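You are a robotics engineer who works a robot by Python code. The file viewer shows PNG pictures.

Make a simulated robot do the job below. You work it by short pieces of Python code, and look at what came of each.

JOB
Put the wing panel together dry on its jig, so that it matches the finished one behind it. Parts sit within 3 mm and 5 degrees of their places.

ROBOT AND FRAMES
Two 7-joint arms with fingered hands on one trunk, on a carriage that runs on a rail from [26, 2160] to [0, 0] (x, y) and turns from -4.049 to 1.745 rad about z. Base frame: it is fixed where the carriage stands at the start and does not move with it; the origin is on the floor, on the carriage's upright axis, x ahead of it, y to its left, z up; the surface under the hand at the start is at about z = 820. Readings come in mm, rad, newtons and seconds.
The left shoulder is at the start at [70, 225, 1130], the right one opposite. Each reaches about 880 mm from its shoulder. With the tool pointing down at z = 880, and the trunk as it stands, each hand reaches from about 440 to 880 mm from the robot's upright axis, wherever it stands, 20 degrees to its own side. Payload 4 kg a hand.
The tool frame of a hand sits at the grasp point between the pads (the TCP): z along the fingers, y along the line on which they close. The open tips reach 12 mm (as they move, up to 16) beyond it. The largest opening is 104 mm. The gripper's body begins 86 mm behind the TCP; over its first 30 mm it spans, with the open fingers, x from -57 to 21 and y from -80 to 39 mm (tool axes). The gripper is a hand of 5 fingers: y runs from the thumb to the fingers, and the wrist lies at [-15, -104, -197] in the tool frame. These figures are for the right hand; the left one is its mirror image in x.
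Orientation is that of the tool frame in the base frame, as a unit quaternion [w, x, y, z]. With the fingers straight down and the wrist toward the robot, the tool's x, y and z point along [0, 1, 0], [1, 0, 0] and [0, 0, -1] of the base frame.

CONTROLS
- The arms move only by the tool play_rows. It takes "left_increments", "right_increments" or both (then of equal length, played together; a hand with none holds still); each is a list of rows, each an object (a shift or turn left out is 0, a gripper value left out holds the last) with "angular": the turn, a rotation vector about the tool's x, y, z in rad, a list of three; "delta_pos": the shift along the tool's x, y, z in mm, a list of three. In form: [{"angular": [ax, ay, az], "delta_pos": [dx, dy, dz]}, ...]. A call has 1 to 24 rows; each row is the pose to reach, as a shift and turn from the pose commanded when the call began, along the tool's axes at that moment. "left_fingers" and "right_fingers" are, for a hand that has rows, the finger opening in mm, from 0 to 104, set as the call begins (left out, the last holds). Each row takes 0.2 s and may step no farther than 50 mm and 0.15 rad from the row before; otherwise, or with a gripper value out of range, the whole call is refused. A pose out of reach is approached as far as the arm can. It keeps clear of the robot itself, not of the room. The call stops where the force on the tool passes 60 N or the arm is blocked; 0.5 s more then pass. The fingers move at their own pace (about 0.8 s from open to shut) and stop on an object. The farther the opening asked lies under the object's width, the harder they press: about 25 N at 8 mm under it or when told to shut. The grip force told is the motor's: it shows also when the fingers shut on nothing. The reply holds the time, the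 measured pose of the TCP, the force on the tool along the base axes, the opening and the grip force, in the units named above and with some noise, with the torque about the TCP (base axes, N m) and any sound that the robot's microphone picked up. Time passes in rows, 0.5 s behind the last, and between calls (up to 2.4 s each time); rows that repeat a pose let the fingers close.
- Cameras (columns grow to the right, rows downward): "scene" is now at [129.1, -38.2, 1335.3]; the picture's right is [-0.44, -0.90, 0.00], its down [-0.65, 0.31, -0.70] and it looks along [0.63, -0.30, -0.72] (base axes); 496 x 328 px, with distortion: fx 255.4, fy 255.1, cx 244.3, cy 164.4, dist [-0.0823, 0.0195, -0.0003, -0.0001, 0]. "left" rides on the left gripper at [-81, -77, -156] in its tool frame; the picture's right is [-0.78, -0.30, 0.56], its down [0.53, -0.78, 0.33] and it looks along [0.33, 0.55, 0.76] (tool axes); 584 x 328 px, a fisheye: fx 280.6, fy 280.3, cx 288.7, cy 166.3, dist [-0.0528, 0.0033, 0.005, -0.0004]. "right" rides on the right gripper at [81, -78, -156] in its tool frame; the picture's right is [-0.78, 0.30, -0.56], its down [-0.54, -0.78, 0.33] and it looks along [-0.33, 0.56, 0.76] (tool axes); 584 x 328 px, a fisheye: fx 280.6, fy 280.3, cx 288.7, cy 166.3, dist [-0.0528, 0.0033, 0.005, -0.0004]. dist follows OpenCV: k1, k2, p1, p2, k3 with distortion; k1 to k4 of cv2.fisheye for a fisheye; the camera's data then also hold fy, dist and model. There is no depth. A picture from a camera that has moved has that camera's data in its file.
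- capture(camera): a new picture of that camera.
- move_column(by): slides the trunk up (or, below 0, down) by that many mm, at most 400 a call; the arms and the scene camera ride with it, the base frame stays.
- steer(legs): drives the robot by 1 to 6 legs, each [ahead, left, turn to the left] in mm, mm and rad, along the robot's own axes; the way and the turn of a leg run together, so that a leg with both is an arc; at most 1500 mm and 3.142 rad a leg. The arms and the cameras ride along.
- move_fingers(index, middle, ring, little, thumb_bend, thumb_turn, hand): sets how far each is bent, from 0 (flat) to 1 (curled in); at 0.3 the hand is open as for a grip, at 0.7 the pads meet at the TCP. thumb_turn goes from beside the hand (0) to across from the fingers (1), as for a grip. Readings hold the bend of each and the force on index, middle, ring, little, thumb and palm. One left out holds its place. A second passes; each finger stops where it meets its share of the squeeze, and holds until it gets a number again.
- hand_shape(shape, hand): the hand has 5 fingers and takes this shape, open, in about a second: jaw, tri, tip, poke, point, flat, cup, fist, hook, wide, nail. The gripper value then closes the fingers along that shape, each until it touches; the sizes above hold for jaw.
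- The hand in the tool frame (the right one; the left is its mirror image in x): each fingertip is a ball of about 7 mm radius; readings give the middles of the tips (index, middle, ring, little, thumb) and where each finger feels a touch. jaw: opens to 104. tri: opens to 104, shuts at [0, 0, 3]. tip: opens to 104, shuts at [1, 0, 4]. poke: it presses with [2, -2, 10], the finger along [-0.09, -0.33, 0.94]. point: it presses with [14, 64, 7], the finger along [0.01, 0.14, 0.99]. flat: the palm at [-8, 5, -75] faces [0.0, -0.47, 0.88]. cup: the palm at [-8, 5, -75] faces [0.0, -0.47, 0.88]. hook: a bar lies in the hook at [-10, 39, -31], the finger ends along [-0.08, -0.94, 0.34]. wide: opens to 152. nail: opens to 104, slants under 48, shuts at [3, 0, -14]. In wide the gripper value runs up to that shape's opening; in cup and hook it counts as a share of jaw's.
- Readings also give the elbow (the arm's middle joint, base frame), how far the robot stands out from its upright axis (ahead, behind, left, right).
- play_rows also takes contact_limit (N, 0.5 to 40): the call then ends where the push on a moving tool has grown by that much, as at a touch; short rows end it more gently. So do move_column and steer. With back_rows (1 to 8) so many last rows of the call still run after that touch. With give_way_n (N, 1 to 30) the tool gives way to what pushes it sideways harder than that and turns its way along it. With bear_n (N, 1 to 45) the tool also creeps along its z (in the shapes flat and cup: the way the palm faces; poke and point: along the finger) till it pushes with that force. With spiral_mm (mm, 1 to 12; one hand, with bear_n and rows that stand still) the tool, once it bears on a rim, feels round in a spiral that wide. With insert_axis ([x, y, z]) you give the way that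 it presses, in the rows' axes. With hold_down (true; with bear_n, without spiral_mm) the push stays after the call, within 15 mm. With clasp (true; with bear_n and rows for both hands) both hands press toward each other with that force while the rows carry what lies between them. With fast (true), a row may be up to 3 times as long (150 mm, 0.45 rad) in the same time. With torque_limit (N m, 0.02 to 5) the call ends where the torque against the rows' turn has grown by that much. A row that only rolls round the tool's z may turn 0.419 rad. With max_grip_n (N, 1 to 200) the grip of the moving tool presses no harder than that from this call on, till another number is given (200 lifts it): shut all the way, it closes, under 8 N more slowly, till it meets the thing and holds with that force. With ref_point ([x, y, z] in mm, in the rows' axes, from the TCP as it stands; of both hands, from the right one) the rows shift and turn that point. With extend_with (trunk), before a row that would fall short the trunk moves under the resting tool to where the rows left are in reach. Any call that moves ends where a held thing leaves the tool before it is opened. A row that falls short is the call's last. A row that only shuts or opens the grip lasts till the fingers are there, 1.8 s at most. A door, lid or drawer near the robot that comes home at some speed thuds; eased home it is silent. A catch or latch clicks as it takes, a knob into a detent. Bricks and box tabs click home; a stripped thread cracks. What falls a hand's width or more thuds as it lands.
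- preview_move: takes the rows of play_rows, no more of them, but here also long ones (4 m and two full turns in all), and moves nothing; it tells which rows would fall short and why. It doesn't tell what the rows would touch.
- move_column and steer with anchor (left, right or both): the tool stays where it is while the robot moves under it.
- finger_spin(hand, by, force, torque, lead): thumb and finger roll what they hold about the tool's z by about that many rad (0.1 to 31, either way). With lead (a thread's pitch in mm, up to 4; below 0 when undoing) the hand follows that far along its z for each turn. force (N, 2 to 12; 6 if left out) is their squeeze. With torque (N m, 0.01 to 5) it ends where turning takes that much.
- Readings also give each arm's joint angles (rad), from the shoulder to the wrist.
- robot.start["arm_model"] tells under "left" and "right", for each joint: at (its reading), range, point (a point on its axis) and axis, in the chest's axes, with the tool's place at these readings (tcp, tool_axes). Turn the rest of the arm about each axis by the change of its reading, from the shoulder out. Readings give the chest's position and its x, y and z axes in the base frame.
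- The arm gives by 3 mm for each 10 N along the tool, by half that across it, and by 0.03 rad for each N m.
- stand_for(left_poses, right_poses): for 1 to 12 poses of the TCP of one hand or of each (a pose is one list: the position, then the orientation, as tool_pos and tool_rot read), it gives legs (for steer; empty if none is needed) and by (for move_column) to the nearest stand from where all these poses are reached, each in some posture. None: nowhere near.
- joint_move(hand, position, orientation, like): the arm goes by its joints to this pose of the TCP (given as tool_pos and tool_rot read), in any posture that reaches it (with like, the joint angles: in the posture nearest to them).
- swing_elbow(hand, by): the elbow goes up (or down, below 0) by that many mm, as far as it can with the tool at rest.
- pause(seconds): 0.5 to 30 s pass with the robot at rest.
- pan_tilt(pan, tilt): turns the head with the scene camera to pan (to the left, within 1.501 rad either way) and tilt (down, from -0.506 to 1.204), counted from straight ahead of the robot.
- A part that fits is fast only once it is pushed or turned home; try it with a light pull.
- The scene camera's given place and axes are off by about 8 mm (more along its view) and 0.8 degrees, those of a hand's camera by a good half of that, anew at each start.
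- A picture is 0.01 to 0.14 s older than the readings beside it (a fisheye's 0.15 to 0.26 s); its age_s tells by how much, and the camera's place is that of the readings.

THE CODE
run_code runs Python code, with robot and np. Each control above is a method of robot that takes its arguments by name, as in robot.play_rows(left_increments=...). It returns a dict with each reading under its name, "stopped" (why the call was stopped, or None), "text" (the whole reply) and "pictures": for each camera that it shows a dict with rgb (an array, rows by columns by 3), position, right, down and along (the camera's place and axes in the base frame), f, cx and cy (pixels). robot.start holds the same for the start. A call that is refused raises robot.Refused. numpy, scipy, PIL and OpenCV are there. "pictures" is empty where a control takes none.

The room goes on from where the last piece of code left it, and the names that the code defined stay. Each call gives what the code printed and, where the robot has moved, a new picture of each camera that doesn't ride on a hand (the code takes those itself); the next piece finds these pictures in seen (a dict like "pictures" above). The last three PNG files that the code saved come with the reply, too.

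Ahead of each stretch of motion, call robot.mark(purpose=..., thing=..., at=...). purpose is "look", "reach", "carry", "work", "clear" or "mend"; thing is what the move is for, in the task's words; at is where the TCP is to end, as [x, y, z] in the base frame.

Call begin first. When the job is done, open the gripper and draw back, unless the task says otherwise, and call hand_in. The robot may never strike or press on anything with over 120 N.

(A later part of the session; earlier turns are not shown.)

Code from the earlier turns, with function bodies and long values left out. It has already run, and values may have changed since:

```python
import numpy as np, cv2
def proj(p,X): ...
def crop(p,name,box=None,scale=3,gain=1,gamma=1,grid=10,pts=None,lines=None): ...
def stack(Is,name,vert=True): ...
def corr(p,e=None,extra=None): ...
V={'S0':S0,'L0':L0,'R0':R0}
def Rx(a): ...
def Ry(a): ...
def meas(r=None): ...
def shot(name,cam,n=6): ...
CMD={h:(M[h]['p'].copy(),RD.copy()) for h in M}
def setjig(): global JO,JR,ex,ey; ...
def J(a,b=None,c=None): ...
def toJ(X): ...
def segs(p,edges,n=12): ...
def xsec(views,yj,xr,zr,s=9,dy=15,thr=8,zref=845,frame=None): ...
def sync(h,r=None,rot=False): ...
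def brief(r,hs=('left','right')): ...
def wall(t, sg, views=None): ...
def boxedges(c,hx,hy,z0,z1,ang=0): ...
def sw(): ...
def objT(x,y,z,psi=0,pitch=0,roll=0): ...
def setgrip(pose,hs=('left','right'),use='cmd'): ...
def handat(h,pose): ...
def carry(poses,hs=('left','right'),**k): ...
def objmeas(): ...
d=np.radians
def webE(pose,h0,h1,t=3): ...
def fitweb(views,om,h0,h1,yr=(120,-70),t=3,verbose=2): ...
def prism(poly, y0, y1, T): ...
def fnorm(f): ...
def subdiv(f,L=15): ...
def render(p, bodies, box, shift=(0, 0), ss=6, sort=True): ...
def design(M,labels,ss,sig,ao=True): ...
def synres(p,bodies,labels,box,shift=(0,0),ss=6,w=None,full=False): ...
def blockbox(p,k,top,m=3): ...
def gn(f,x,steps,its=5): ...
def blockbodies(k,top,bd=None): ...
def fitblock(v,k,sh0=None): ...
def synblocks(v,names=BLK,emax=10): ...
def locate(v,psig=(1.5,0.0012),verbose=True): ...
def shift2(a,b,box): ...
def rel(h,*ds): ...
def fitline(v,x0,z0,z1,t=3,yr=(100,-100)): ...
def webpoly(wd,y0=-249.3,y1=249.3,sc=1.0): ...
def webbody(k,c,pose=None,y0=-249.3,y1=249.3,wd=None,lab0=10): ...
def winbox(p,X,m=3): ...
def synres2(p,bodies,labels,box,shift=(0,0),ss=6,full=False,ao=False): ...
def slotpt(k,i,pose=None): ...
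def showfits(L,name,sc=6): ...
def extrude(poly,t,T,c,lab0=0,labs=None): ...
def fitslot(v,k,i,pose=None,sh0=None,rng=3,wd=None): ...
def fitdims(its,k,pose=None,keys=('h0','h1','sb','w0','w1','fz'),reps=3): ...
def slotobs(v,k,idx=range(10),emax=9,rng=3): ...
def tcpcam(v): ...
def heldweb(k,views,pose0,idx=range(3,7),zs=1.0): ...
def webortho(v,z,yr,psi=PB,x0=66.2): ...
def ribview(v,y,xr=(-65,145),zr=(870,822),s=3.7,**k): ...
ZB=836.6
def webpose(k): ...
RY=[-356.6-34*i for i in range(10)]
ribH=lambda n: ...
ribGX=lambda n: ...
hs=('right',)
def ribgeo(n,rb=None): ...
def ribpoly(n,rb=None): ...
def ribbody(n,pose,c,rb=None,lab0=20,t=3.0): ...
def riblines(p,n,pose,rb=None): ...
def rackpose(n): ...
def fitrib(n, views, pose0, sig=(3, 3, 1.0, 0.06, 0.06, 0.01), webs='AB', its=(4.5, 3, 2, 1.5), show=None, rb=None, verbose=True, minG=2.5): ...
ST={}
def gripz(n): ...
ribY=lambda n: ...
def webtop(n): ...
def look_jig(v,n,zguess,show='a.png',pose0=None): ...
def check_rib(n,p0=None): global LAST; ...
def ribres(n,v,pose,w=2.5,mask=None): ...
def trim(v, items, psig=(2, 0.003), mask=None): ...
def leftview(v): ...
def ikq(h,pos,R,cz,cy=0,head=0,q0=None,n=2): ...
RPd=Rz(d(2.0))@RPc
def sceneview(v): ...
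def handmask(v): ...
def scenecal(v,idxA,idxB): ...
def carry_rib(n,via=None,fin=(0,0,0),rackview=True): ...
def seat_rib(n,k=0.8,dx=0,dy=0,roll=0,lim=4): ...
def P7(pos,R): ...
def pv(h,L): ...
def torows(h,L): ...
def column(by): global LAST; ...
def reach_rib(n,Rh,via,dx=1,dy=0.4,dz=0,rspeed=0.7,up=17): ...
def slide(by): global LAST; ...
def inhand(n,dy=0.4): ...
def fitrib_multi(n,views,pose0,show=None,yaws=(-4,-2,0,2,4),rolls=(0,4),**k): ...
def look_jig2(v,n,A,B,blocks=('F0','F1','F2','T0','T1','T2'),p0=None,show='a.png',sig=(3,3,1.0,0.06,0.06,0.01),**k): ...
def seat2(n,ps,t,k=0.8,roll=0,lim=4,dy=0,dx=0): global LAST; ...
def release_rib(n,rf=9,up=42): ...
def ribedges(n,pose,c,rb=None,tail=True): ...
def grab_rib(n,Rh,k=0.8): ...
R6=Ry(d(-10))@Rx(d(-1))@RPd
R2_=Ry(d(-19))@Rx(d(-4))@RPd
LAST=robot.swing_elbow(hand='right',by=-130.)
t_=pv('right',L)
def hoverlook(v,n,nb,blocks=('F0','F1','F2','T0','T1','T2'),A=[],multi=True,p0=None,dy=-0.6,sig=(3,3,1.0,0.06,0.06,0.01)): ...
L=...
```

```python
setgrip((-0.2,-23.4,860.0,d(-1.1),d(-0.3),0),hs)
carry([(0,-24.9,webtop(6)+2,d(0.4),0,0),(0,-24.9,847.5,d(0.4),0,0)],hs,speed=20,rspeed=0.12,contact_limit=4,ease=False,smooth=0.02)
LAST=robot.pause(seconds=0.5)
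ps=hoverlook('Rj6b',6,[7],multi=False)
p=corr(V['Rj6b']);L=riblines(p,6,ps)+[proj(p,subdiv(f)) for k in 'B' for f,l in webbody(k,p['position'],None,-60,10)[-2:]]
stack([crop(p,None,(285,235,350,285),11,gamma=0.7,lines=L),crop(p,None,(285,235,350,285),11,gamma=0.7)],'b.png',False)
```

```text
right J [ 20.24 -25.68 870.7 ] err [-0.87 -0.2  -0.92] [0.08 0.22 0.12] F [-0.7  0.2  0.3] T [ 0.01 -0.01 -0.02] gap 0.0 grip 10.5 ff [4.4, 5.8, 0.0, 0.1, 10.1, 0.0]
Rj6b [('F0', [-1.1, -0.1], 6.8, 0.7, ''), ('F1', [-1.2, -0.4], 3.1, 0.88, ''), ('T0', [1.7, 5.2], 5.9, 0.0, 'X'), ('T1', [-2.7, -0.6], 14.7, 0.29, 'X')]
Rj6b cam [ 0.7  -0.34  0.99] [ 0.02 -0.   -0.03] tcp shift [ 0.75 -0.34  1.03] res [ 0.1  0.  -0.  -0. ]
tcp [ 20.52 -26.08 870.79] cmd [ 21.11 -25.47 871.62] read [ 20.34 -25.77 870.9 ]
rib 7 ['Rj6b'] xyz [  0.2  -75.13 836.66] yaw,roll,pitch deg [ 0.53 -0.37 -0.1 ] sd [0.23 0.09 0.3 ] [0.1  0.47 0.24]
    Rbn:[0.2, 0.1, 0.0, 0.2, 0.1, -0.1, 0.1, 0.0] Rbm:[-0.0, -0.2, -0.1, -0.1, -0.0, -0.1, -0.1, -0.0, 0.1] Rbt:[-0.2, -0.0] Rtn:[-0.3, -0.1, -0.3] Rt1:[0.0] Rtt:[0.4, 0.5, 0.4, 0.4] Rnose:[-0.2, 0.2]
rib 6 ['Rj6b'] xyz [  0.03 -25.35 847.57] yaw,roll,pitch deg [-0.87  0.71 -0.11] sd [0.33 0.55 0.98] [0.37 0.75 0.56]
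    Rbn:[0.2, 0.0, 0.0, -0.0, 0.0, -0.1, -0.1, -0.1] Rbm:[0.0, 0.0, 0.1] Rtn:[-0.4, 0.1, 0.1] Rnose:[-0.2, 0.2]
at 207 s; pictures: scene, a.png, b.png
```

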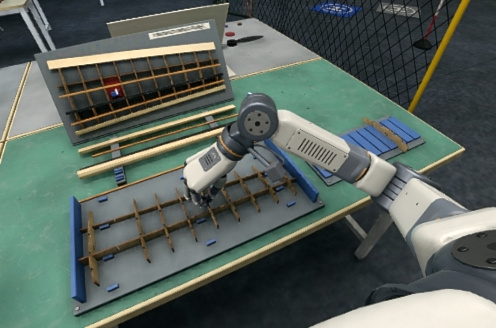

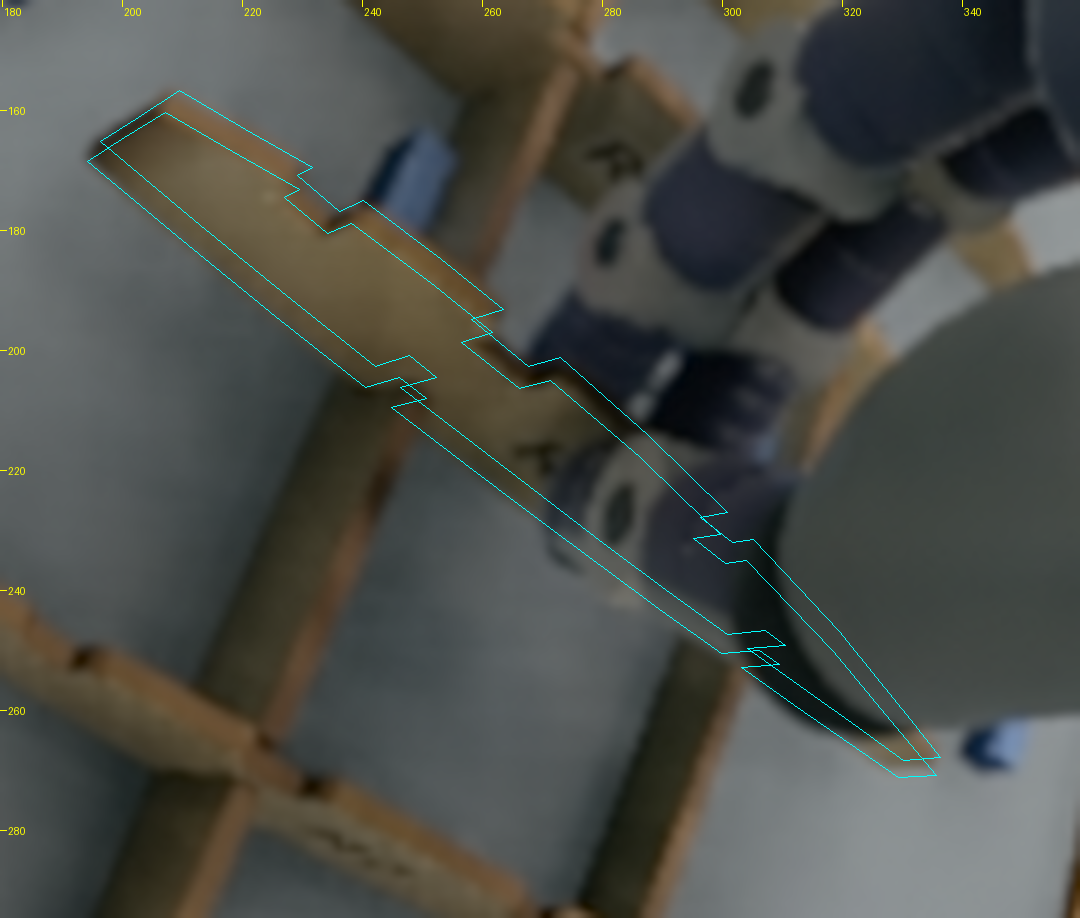

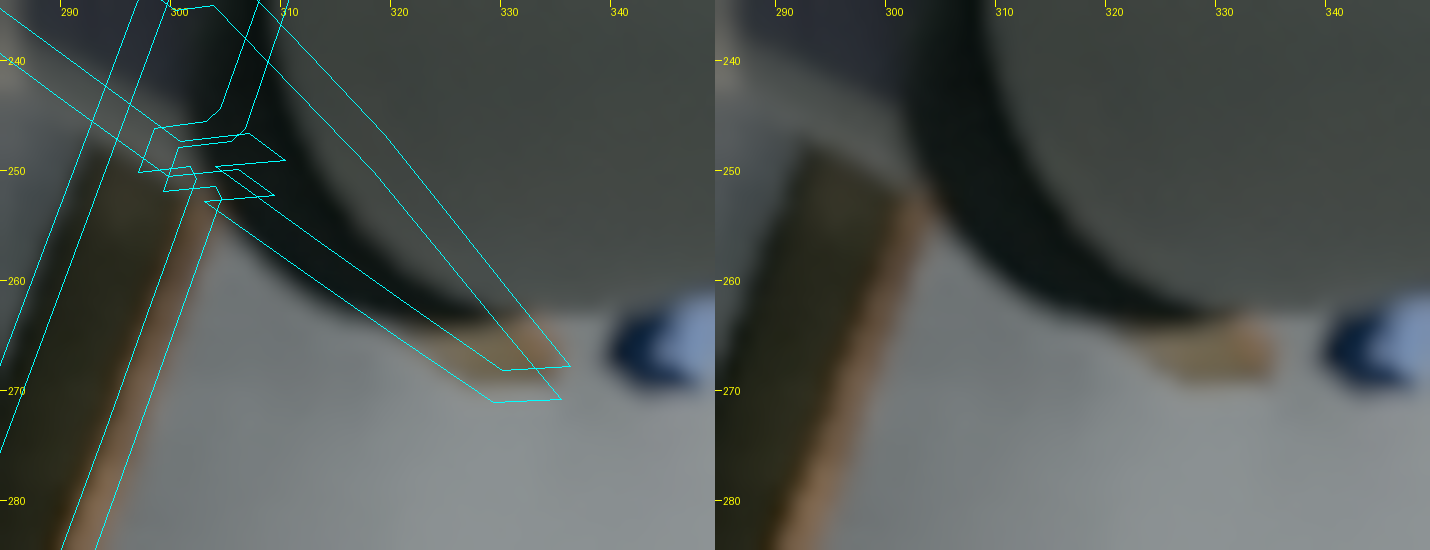

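```python
setgrip((0,-25.35,847.6,d(-0.8),0,0),hs)
carry([(0,-24.9,846.3,d(0.2),0,0),(0,-24.9,ZB-2.5,d(0.2),0,0)],hs,speed=15,rspeed=0.06,contact_limit=4,ease=False,smooth=0.02)
LAST=robot.pause(seconds=0.5);brief(LAST,hs)
ps=hoverlook('Rs6',6,[7],multi=False,sig=(1,1,1,0.02,0.06,0.03))
```

```text
right J [ 18.94 -25.49 858.6 ] err [-2.17 -0.84  0.48] [-0.01 -0.17  0.25] F [ 0.2 -0.1  1.3] T [0.02 0.03 0.02] gap 0.0 grip 10.6 ff [4.3, 6.1, 0.0, 0.0, 10.5, 0.1]
right J [ 18.94 -25.49 858.5 ] err [-2.17 -0.84  0.38] [-0.01 -0.17  0.25] F [0.  0.1 3.5] T [-0.01  0.    0.  ] gap 0.0 grip 10.0 ff [4.4, 6.1, 0.0, 0.0, 10.7, 0.1]
Rs6 [('F0', [0.1, -0.5], 6.6, 0.72, ''), ('F1', [-0.0, -1.5], 3.6, 0.88, ''), ('T0', [-4.4, -5.0], 4.3, 0.0, 'X'), ('T1', [-1.0, 4.2], 16.0, 0.4, 'X')]
Rs6 cam [ 0.68 -0.71 -0.2 ] [-0.01 -0.    0.04] tcp shift [ 0.63 -0.66 -0.2 ] res [-0.1 -0.1  0.1  0.1]
tcp [ 20.24 -25.57 858.91] cmd [ 21.11 -24.66 858.12] read [ 18.94 -25.49 858.5 ]
rib 7 ['Rs6'] xyz [  0.03 -75.15 836.67] yaw,roll,pitch deg [ 0.53  0.7  -0.12] sd [0.21 0.09 0.3 ] [0.09 0.43 0.24]
    Rbn:[0.1, 0.1, 0.1, 0.2, 0.1, 0.0, 0.1, -0.1] Rbm:[-0.0, -0.1, -0.2, -0.1, -0.0, -0.0, -0.2, -0.1, 0.0] Rbt:[-0.2, -0.2, 0.2] Rtn:[-0.3, -0.2, -0.2] Rt1:[-0.1] Rtt:[0.3, 0.6, 0.4, 0.3, 0.3] Rnose:[-0.1, 0.1]
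rib 6 ['Rs6'] xyz [  0.64 -25.51 835.6 ] yaw,roll,pitch deg [ 0.14  0.19 -1.13] sd [0.44 0.5  0.88] [0.69 0.68 1.22]
    Rbn:[0.1, -0.1, 0.1, 0.0, -0.1, 0.0, 0.1, -0.1, -0.0] Rbm:[-0.1] Rtn:[-0.4, -0.2, -0.1] Rt1:[0.6] Rnose:[-0.3, 0.3]
at 209 s; pictures: scene, a.png
```

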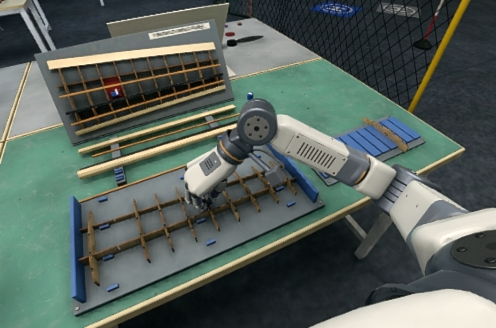

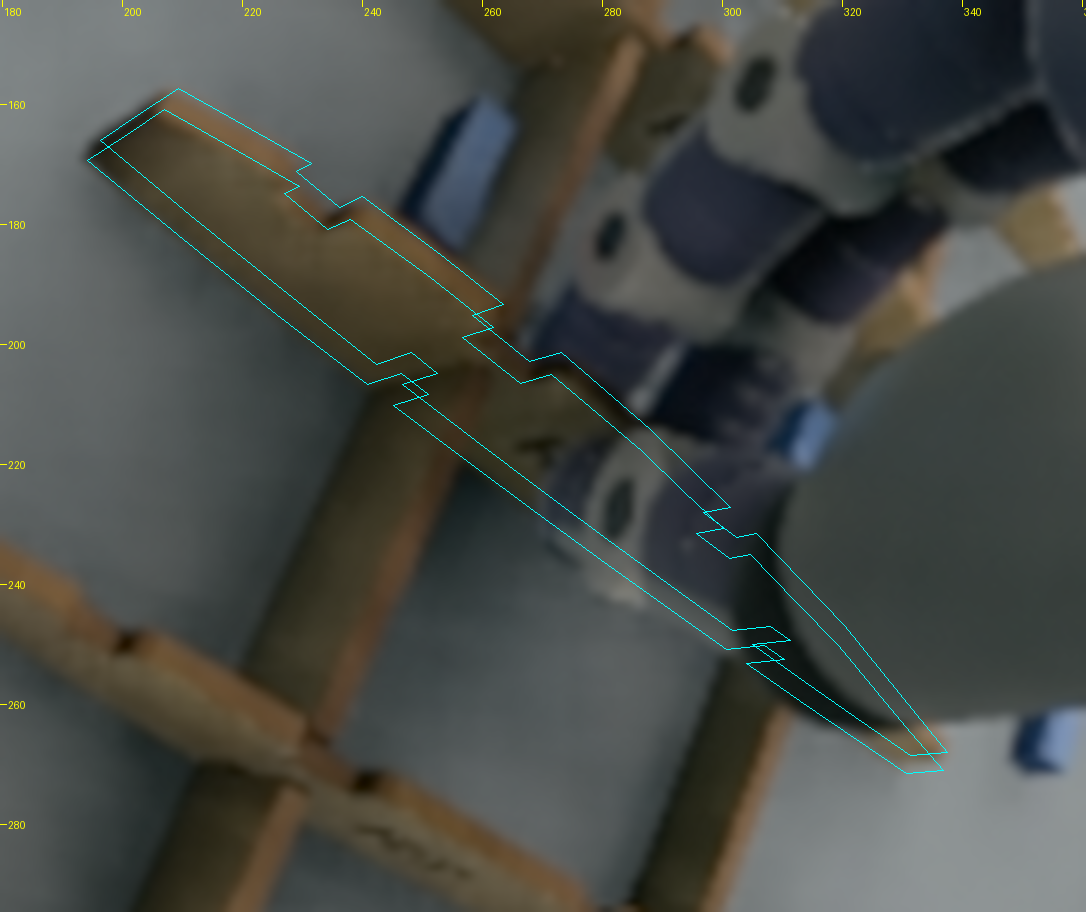

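```python
release_rib(6)
c=toJ(CMD['right'][0]);R0_=CMD['right'][1]
reach_rib(2,R2_,[(J(c[0],c[1]-1,893),R0_),(J(c[0],c[1]-45,905),R0_),(J(24,RY[7]+80,903),R2_)],dx=0.8,dy=1.2,dz=-4.1,up=20)
print(LAST['right_joint angles'],LAST['right_elbow'])
```

```text
gap 7.7
right J [  24.52 -593.07  876.7 ] err [-0.55  0.33 -0.53] [-0.29  0.12  0.08] F [ 1.   0.4 -0.5] T [ 0.01  0.02 -0.03] gap 10.5 grip 0.0 ff [0.0, 0.1, 0.0, 0.0, 0.1, 0.1]
rib 2 ['Rh2'] xyz [   1.32 -593.81  830.5 ] yaw,roll,pitch deg [ 0.08  0.24 -0.03] sd [0.21 0.15 0.3 ] [0.12 0.32 0.17]
    Rbn:[0.0, 0.0, -0.0, 0.3, -0.0, -0.2] Rbm:[0.1, 0.2, -0.0, -0.0] Rbt:[-0.2, -0.2, -0.1, -0.0, 0.0, -0.1, 0.1, 0.1, 0.2] Rtn:[-0.4, -0.4, -0.1, 0.0] Rt1:[-0.1, 0.1, 0.1] Rt2:[0.2, 0.3] Rnose:[-0.0, 0.1]
tcp [  23.76 -592.91  877.23] suggested shift [0.85 0.3  0.  ]
[0.876, 1.166, -0.332, 0.574, 1.63, -1.868, -2.325] [186.7, -535.6, 1055.5]
at 214 s; pictures: scene, a.png, b.png
```

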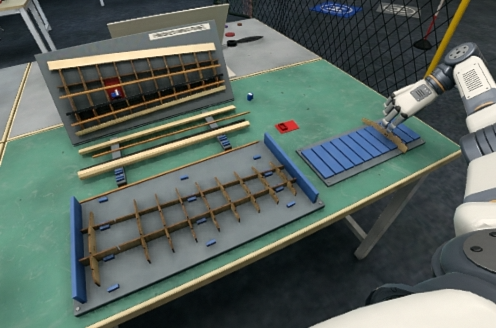

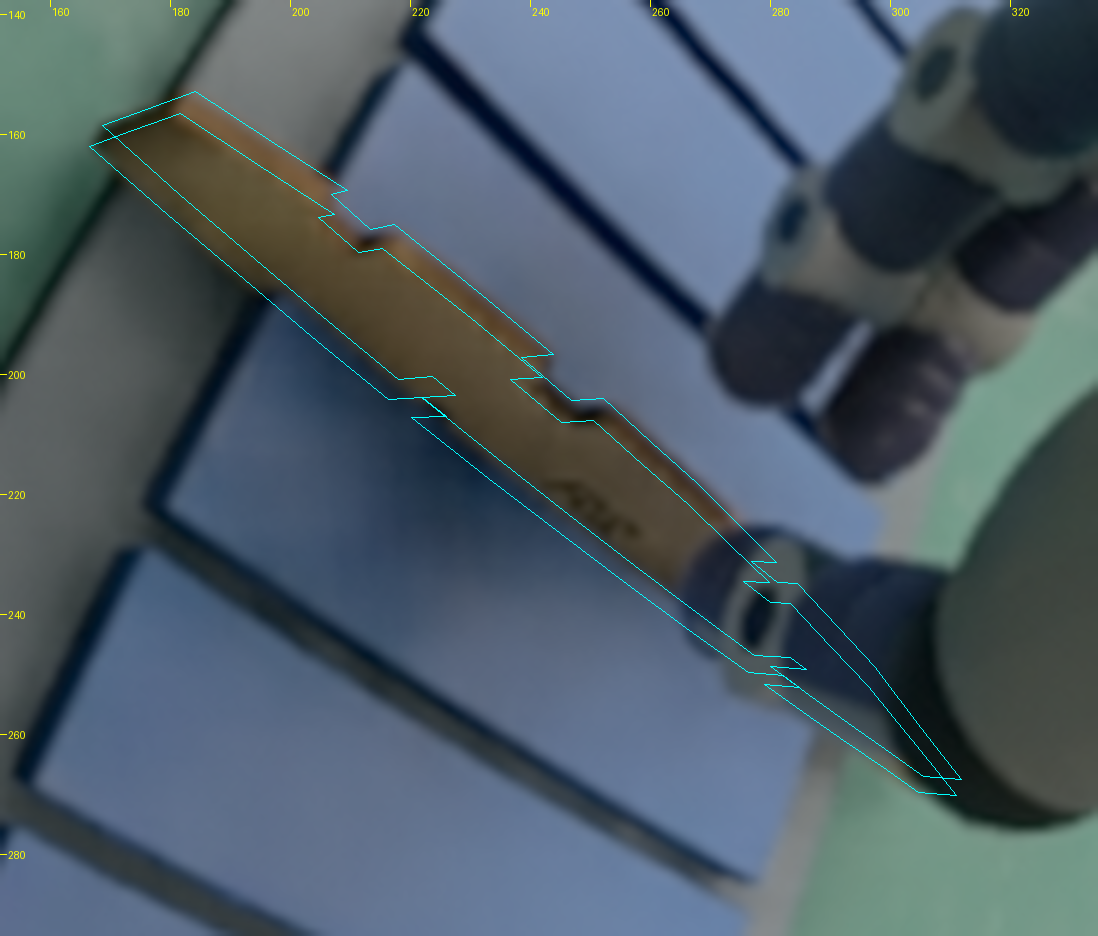

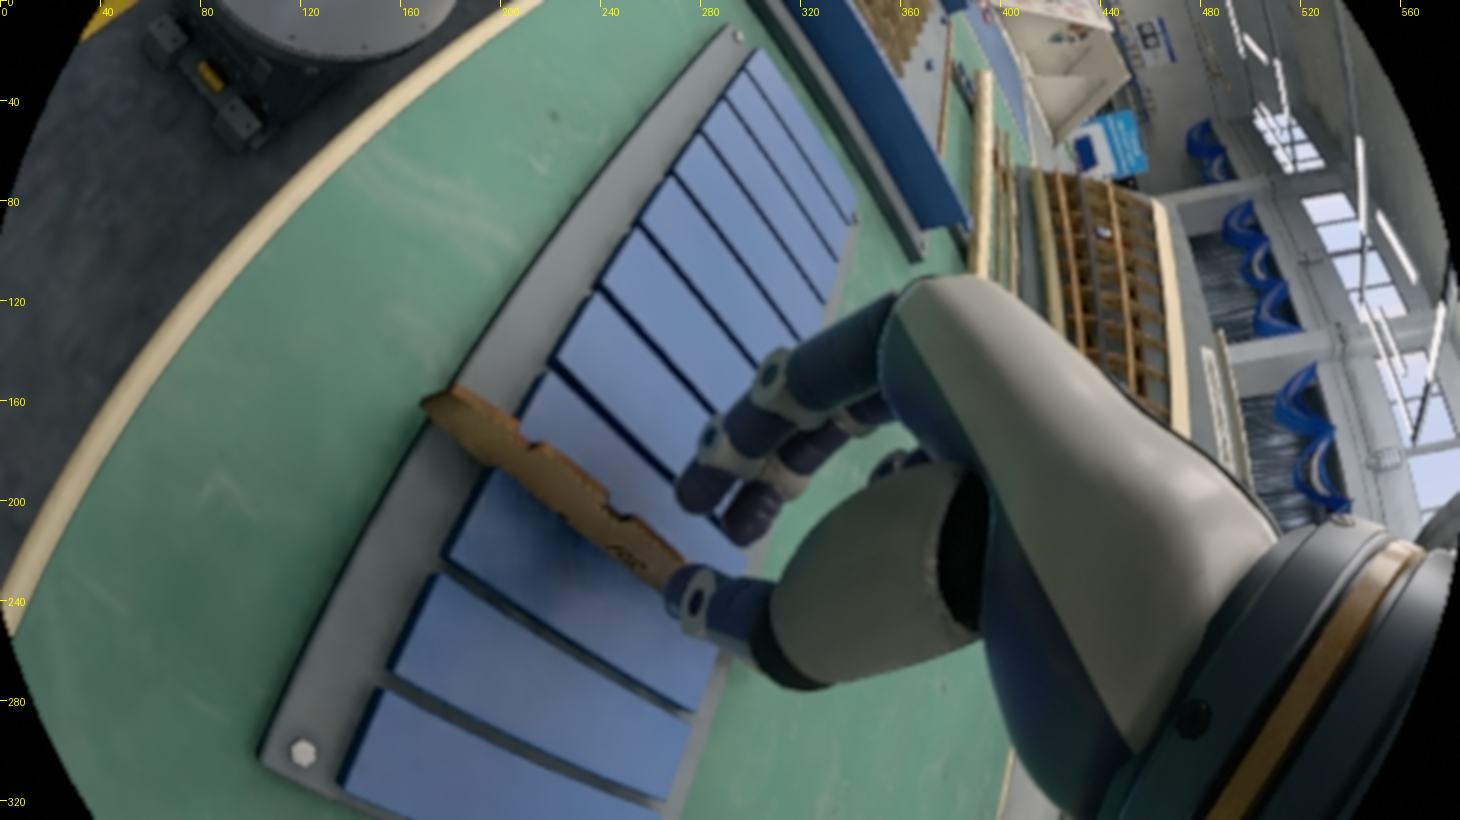

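```python
if grab_rib(2,R2_,k=0.6):
    x0,y0=inhand(2,1.2)
    fin=(d(1.5),d(3),0)
    carry([(x0,y0,858),(x0,y0+25,880),(0,-300,886),(0,165,886,*fin),(0,175,882,*fin),(0,175,webtop(2)+3.5,*fin)],hs,speed=230,hold=2)
    print(LAST['right_joint angles'],LAST['right_fingertips'])
    ps=hoverlook('Rj2',2,[1,3],blocks=('F0','T0','F1'))
    p=sceneview('S27');L=riblines(p,2,ps)+riblines(p,3,(0,125,ZB,0,0,0))+riblines(p,1,(0,225,ZB,0,0,0))
    uv=np.concatenate(L);b=(*(uv.min(0).astype(int)-8),*(uv.max(0).astype(int)+8))
    stack([crop(p,None,b,7,gamma=0.8,lines=L),crop(p,None,b,7,gamma=0.8)],'c.png',False)
```

```text
right J [  25.24 -593.96  857.  ] err [-0.35 -0.74 -0.23] [-0.29  0.12  0.08] F [-0.1  0.   0.3] T [0.   0.01 0.01] gap 10.5 grip 0.1 ff [0.0, 0.1, 0.0, 0.0, 0.0, 0.1]
right J [  25.04 -593.96  857.3 ] err [-0.55 -0.75  0.07] [-0.29  0.12  0.08] F [-0.5  0.6  0.4] T [0.01 0.   0.  ] gap 0.1 grip 10.4 ff [4.8, 4.6, 0.0, 0.0, 9.4, 0.1]
rib 2 ['Rg2'] xyz [   1.35 -594.91  831.1 ] yaw,roll,pitch deg [-0.92 -1.89  0.02] sd [0.54 0.72 1.47] [0.17 0.56 0.17]
    Rbn:[0.1, 0.2, 0.2, 0.3, 0.1, 0.3] Rbm:[-0.6, -0.4, -0.4, -0.1, -0.2] Rbt:[-0.4, -0.0, -0.0, -0.1, 0.2, 0.2] Rtn:[-0.9, -0.5, -0.1, -0.1] Rt1:[-0.0, 0.4, 0.6] Rt2:[0.5, 0.7] Rnose:[-0.1, 0.1]
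in hand 23.312928661072238 27.087255311737863 tcp [  24.67 -593.69  858.23] cmd [  25.59 -593.22  857.23]
right J [ 20.12 177.34 891.5 ] err [-3.19  1.95 -0.87] [-0.09  0.11  0.28] F [-0.5 -0.3  0.1] T [-0.04 -0.01  0.  ] gap 0.1 grip 9.4 ff [4.3, 5.1, 0.0, 0.0, 9.3, 0.0]
[0.895, 0.229, -1.004, 1.932, 0.904, -1.337, -0.363] [[9.0, 6.1, 3.9], [-9.8, 5.6, 4.3], [-25.2, -4.7, -65.9], [-36.8, -4.6, -70.7], [0.2, -7.0, 2.8]]
Rj2 [('F0', [-1.4, -2.1], 2.7, 0.78, ''), ('T0', [0.4, 4.3], 21.4, 0.0, 'X')]
Rj2 cam [ 1.73 -0.39  0.02] [-0.   -0.01 -0.01] tcp shift [ 1.76 -0.4   0.03] res [0. 0.]
tcp [ 21.1  176.91 892.39] cmd [ 23.31 175.39 892.37] read [ 20.12 177.34 891.5 ]
rib 1 ['Rj2'] xyz [ -0.21 225.36 836.59] yaw,roll,pitch deg [ 0.5   1.41 -0.06] sd [0.31 0.35 0.3 ] [0.46 0.56 0.23]
    Rbn:[0.1, 0.1, 0.0, 0.0, -0.1, 0.1, -0.0, -0.1, -0.2, 0.2] Rtn:[-0.6, -0.2, 0.1, -0.2] Rt1:[0.1, 0.4] Rnose:[-0.4, 0.5]
rib 3 ['Rj2'] xyz [ -0.07 124.76 836.67] yaw,roll,pitch deg [ 0.39  0.6  -0.13] sd [0.38 0.08 0.3 ] [0.08 0.39 0.25]
    Rbn:[0.2, 0.1, 0.1, 0.1, 0.1, 0.1, 0.1, 0.0, 0.1, -0.0] Rbm:[-0.1, -0.2, -0.3, -0.1, -0.0, -0.0, -0.2, -0.3, -0.2, -0.2, -0.2] Rbt:[-0.1, -0.1, 0.1, 1.2] Rtn:[-0.3, -0.2, -0.3] Rt1:[-0.1] Rtt:[0.3, 0.4, 0.5, 0.4, 0.4, 0.4] Rnose:[0.1]
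start [ -2.21 176.31 865.3 ] [0. 0. 0.]
rib 2 ['Rj2'] xyz [ -1.33 177.17 865.36] yaw,roll,pitch deg [-0.24  0.41  0.01] sd [0.44 0.58 0.97] [0.33 0.58 0.54]
    Rbn:[0.2, 0.1, 0.0, -0.0, -0.1, -0.1, -0.2, -0.6] Rbm:[-0.1, -0.0, 0.2, 0.1, 0.1, 0.3, 0.3] Rbt:[-0.1, -0.4, -0.3, 0.4] Rtn:[-0.5, 0.0, 0.3, 0.0] Rnose:[0.0, -0.0]
S27 [('F0', [-0.1, 0.0], 14.0, 0.75, ''), ('F1', [0.1, -0.0], 3.9, 0.64, ''), ('F2', [-1.3, 4.5], 24.1, 0.0, 'X')]
at 221 s; pictures: scene, a.png, c.png
```

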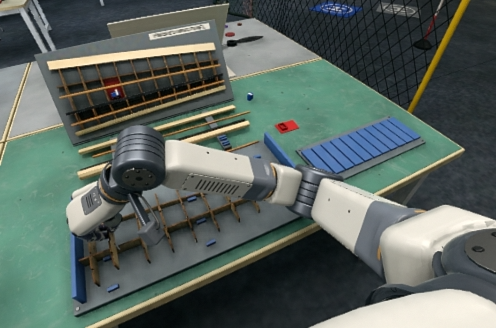

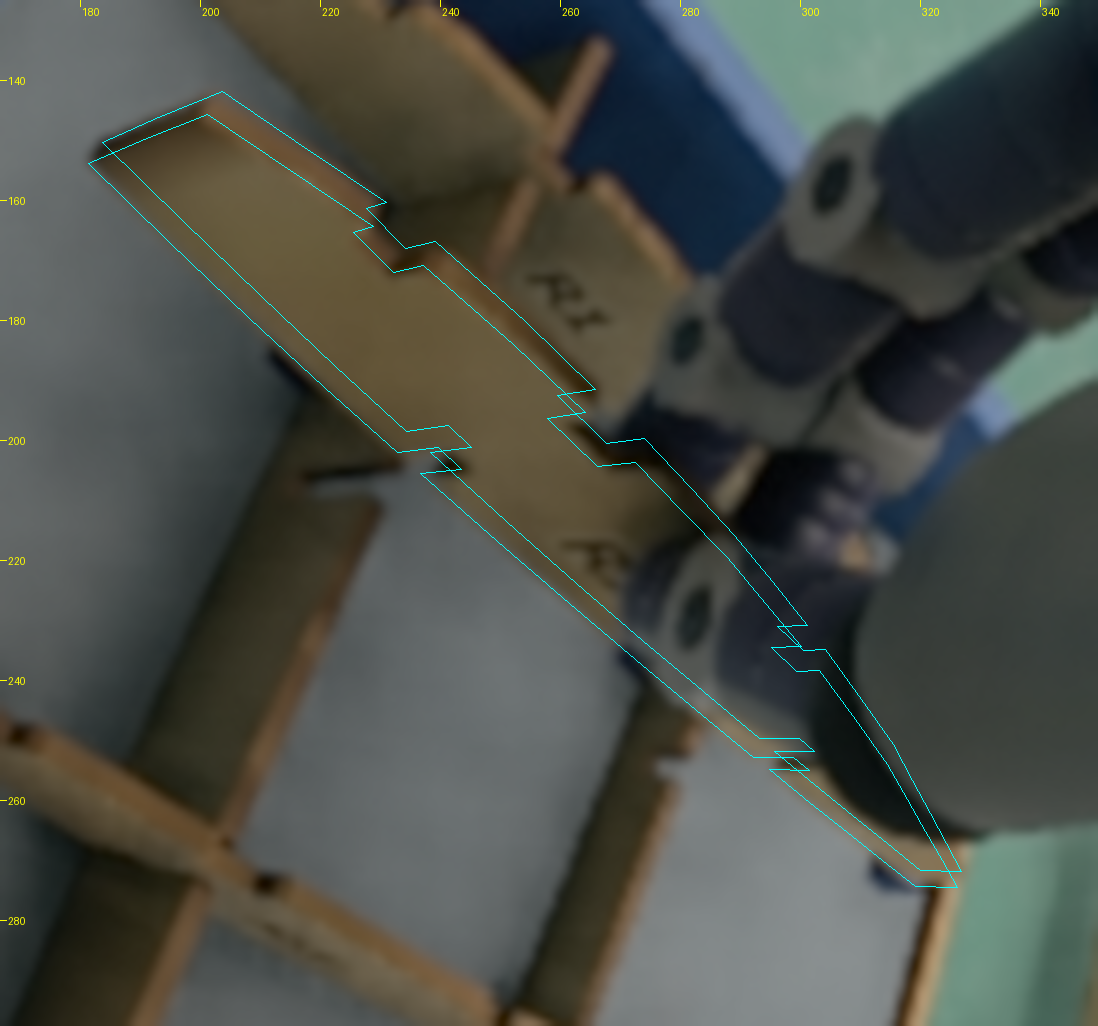

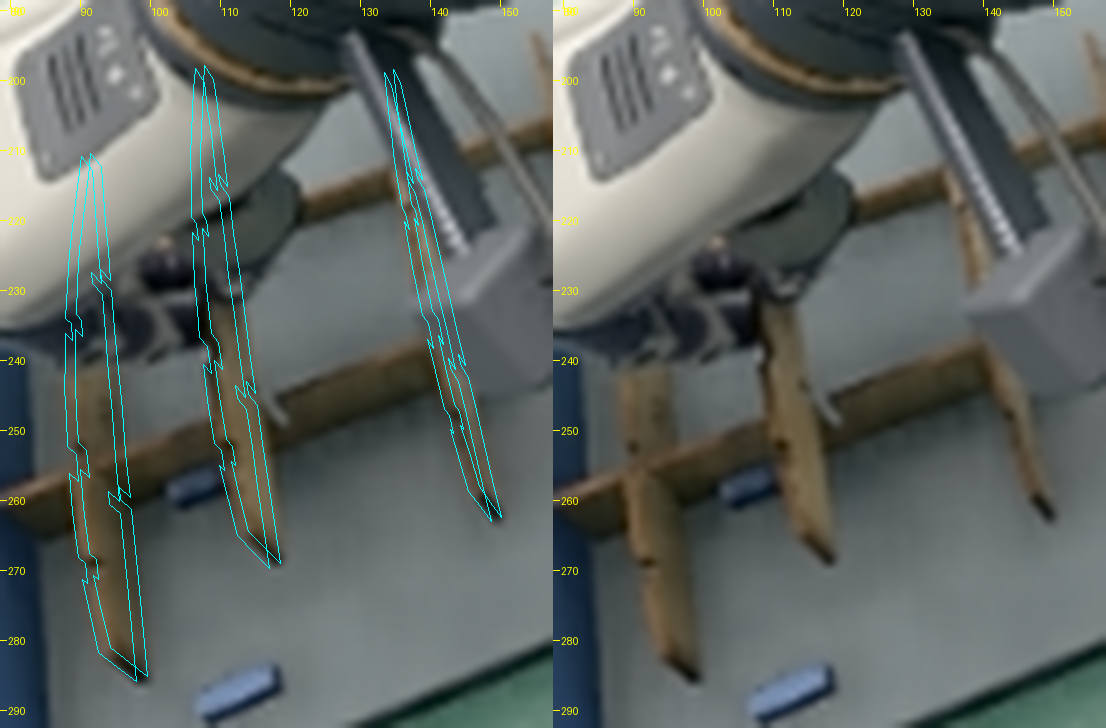

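```python
setgrip((-1.2,177.0,865.3,d(-0.24),d(0.4),0),hs)
carry([(0,175,webtop(2)+2,d(0.3),0,0),(0,175,848,d(0.3),0,0)],hs,speed=20,rspeed=0.12,contact_limit=4,ease=False,smooth=0.02)
LAST=robot.pause(seconds=0.5)
ps=hoverlook('Rj2b',2,[3],multi=False,blocks=('F0',))
p=corr(V['Rj2b']);L=riblines(p,2,ps)+[proj(p,subdiv(f)) for k in 'B' for f,l in webbody(k,p['position'],None,140,210)[-2:]]
stack([crop(p,None,(275,235,340,285),11,gamma=0.7,lines=L),crop(p,None,(275,235,340,285),11,gamma=0.7)],'b.png',False)
```

```text
STOPPED: stopped in row 5 (right hand): the force on the tool changed by as much as was asked; the commanded pose now lies on the row's line, as far along as the tool got
right J [ 21.75 175.26 875.9 ] err [-2.78  1.45  0.  ] [-0.13  0.2   0.25] F [0.5 0.4 3. ] T [0.01 0.06 0.01] gap 0.1 grip 10.0 ff [4.9, 5.2, 0.1, 0.0, 9.7, 0.1]
Rj2b [('F0', [-0.7, -2.2], 3.1, 0.82, '')]
Rj2b cam [ 1.37 -0.59 -0.21] [-0.   -0.01 -0.01] tcp shift [ 1.4  -0.61 -0.2 ] res [0. 0.]
tcp [ 23.82 173.77 877.09] cmd [ 24.52 173.81 875.9 ] read [ 21.75 175.26 875.9 ]
rib 3 ['Rj2b'] xyz [  0.3  124.38 836.75] yaw,roll,pitch deg [ 0.4  -0.34 -0.31] sd [0.34 0.09 0.32] [0.1  0.39 0.32]
    Rbn:[0.2, 0.1, 0.1, 0.1, 0.1, 0.1, 0.1, 0.1, 0.1, -0.2] Rbm:[-0.2, -0.2, -0.1, -0.2, -0.1, -0.0, -0.0, -0.1, -0.0, -0.0, -0.2] Rbt:[-0.1, -0.2, -0.1, -0.1, 0.2] Rtn:[-0.5, -0.3, -0.5] Rt1:[-0.0] Rtt:[0.5, 0.5, 0.6, 0.6, 0.6, 0.6] Rnose:[0.1]
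rib 2 ['Rj2b'] xyz [  2.2  174.23 850.24] yaw,roll,pitch deg [-1.69 -1.57  0.36] sd [0.53 0.59 0.99] [0.41 0.6  0.63]
    Rbn:[0.2, 0.0, 0.1, 0.0, -0.0, -0.1, -0.1, -0.2, -0.2] Rbm:[0.0, 0.1, 0.0, 0.2, 0.3] Rbt:[-0.0, -0.1, -0.2, -0.1, -0.2, -0.1, 0.6] Rtn:[-0.5, -0.1, 0.1, 0.1] Rt2:[0.5] Rnose:[0.6, -0.5]
at 224 s; pictures: scene, a.png, b.png
```

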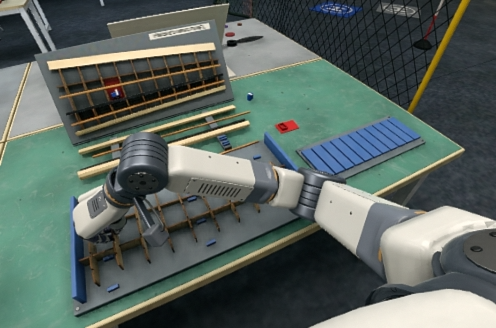

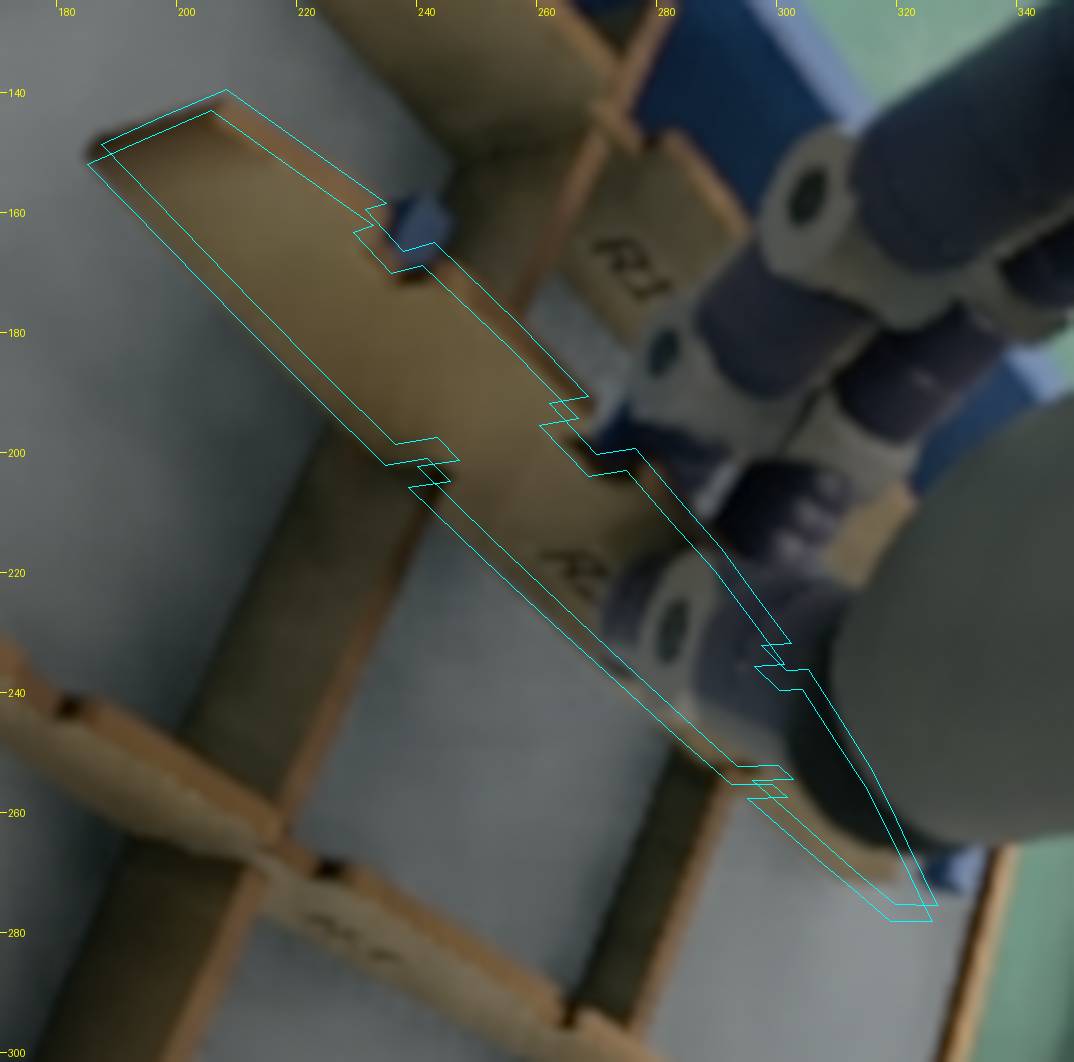

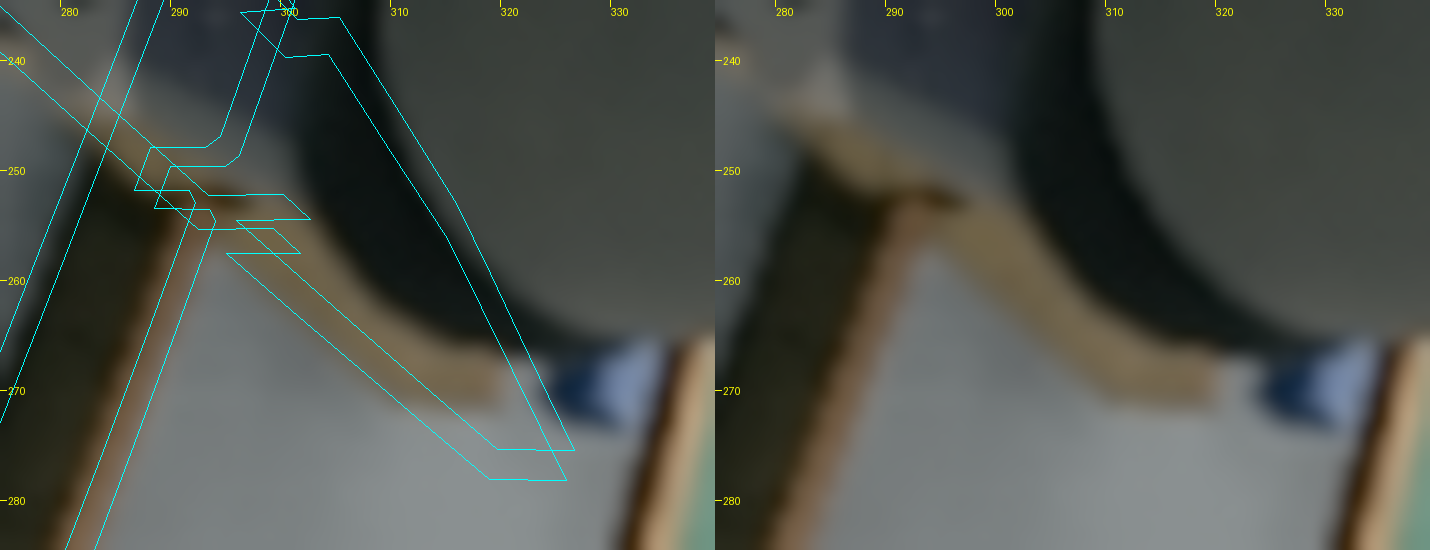

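```python
for p0 in [(0,175,852,0,0,d(3)),(0,175,853,0,0,d(6))]:
    ps=fitrib(2,['Rj2b'],p0,sig=(3,1.0,3,0.03,0.06,0.1),its=(4,3,2,1.5),show='a.png')
shot('L30','left',12);crop(V['L30'],'b.png',(380,60,584,328),5,gamma=0.7,grid=20)
shot('S28','scene',12);V['S28']['extra']=V['S27']['extra']
stack([crop(V[v],None,(85,215,145,290),11,gamma=0.7) for v in('S27','S28')],'c.png',False)
print(LAST['right_touch'],LAST['right_finger forces'])
```

```text
rib 2 ['Rj2b'] xyz [  0.36 174.37 850.11] yaw,roll,pitch deg [ 0.72 -1.19  4.19] sd [0.9  0.95 1.59] [0.95 0.71 1.48]
    Rbn:[0.3, 0.0, 0.0, 0.0, -0.0, -0.1, -0.1, -0.2, -0.3] Rbm:[0.0, 0.1, -0.0, 0.2, 0.3] Rbt:[0.0, 0.0, -0.1, -0.1, -0.1, -0.1, -0.1, 0.3] Rtn:[-0.6, -0.2, 0.1, 0.0] Rt2:[0.6] Rnose:[0.1, -0.1]
rib 2 ['Rj2b'] xyz [  0.21 174.27 850.29] yaw,roll,pitch deg [ 0.82 -1.12  4.35] sd [0.91 1.   1.67] [0.94 0.72 1.48]
    Rbn:[0.3, -0.0, 0.0, 0.0, -0.0, -0.1, -0.1, -0.2, -0.3] Rbm:[0.0, 0.1, 0.0, 0.2, 0.3] Rbt:[0.0, 0.0, -0.1, -0.1, -0.1, -0.1, -0.1, 0.2] Rtn:[-0.6, -0.2, 0.1, 0.0] Rt2:[0.6] Rnose:[0.1, -0.1]
[[9.2, 1.3, 2.5], [-8.9, 0.9, 4.1], None, None, [-0.5, -3.1, 3.1]] [4.8, 5.1, 0.0, 0.1, 9.7, 0.0]
at 224 s; pictures: a.png, b.png, c.png
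```

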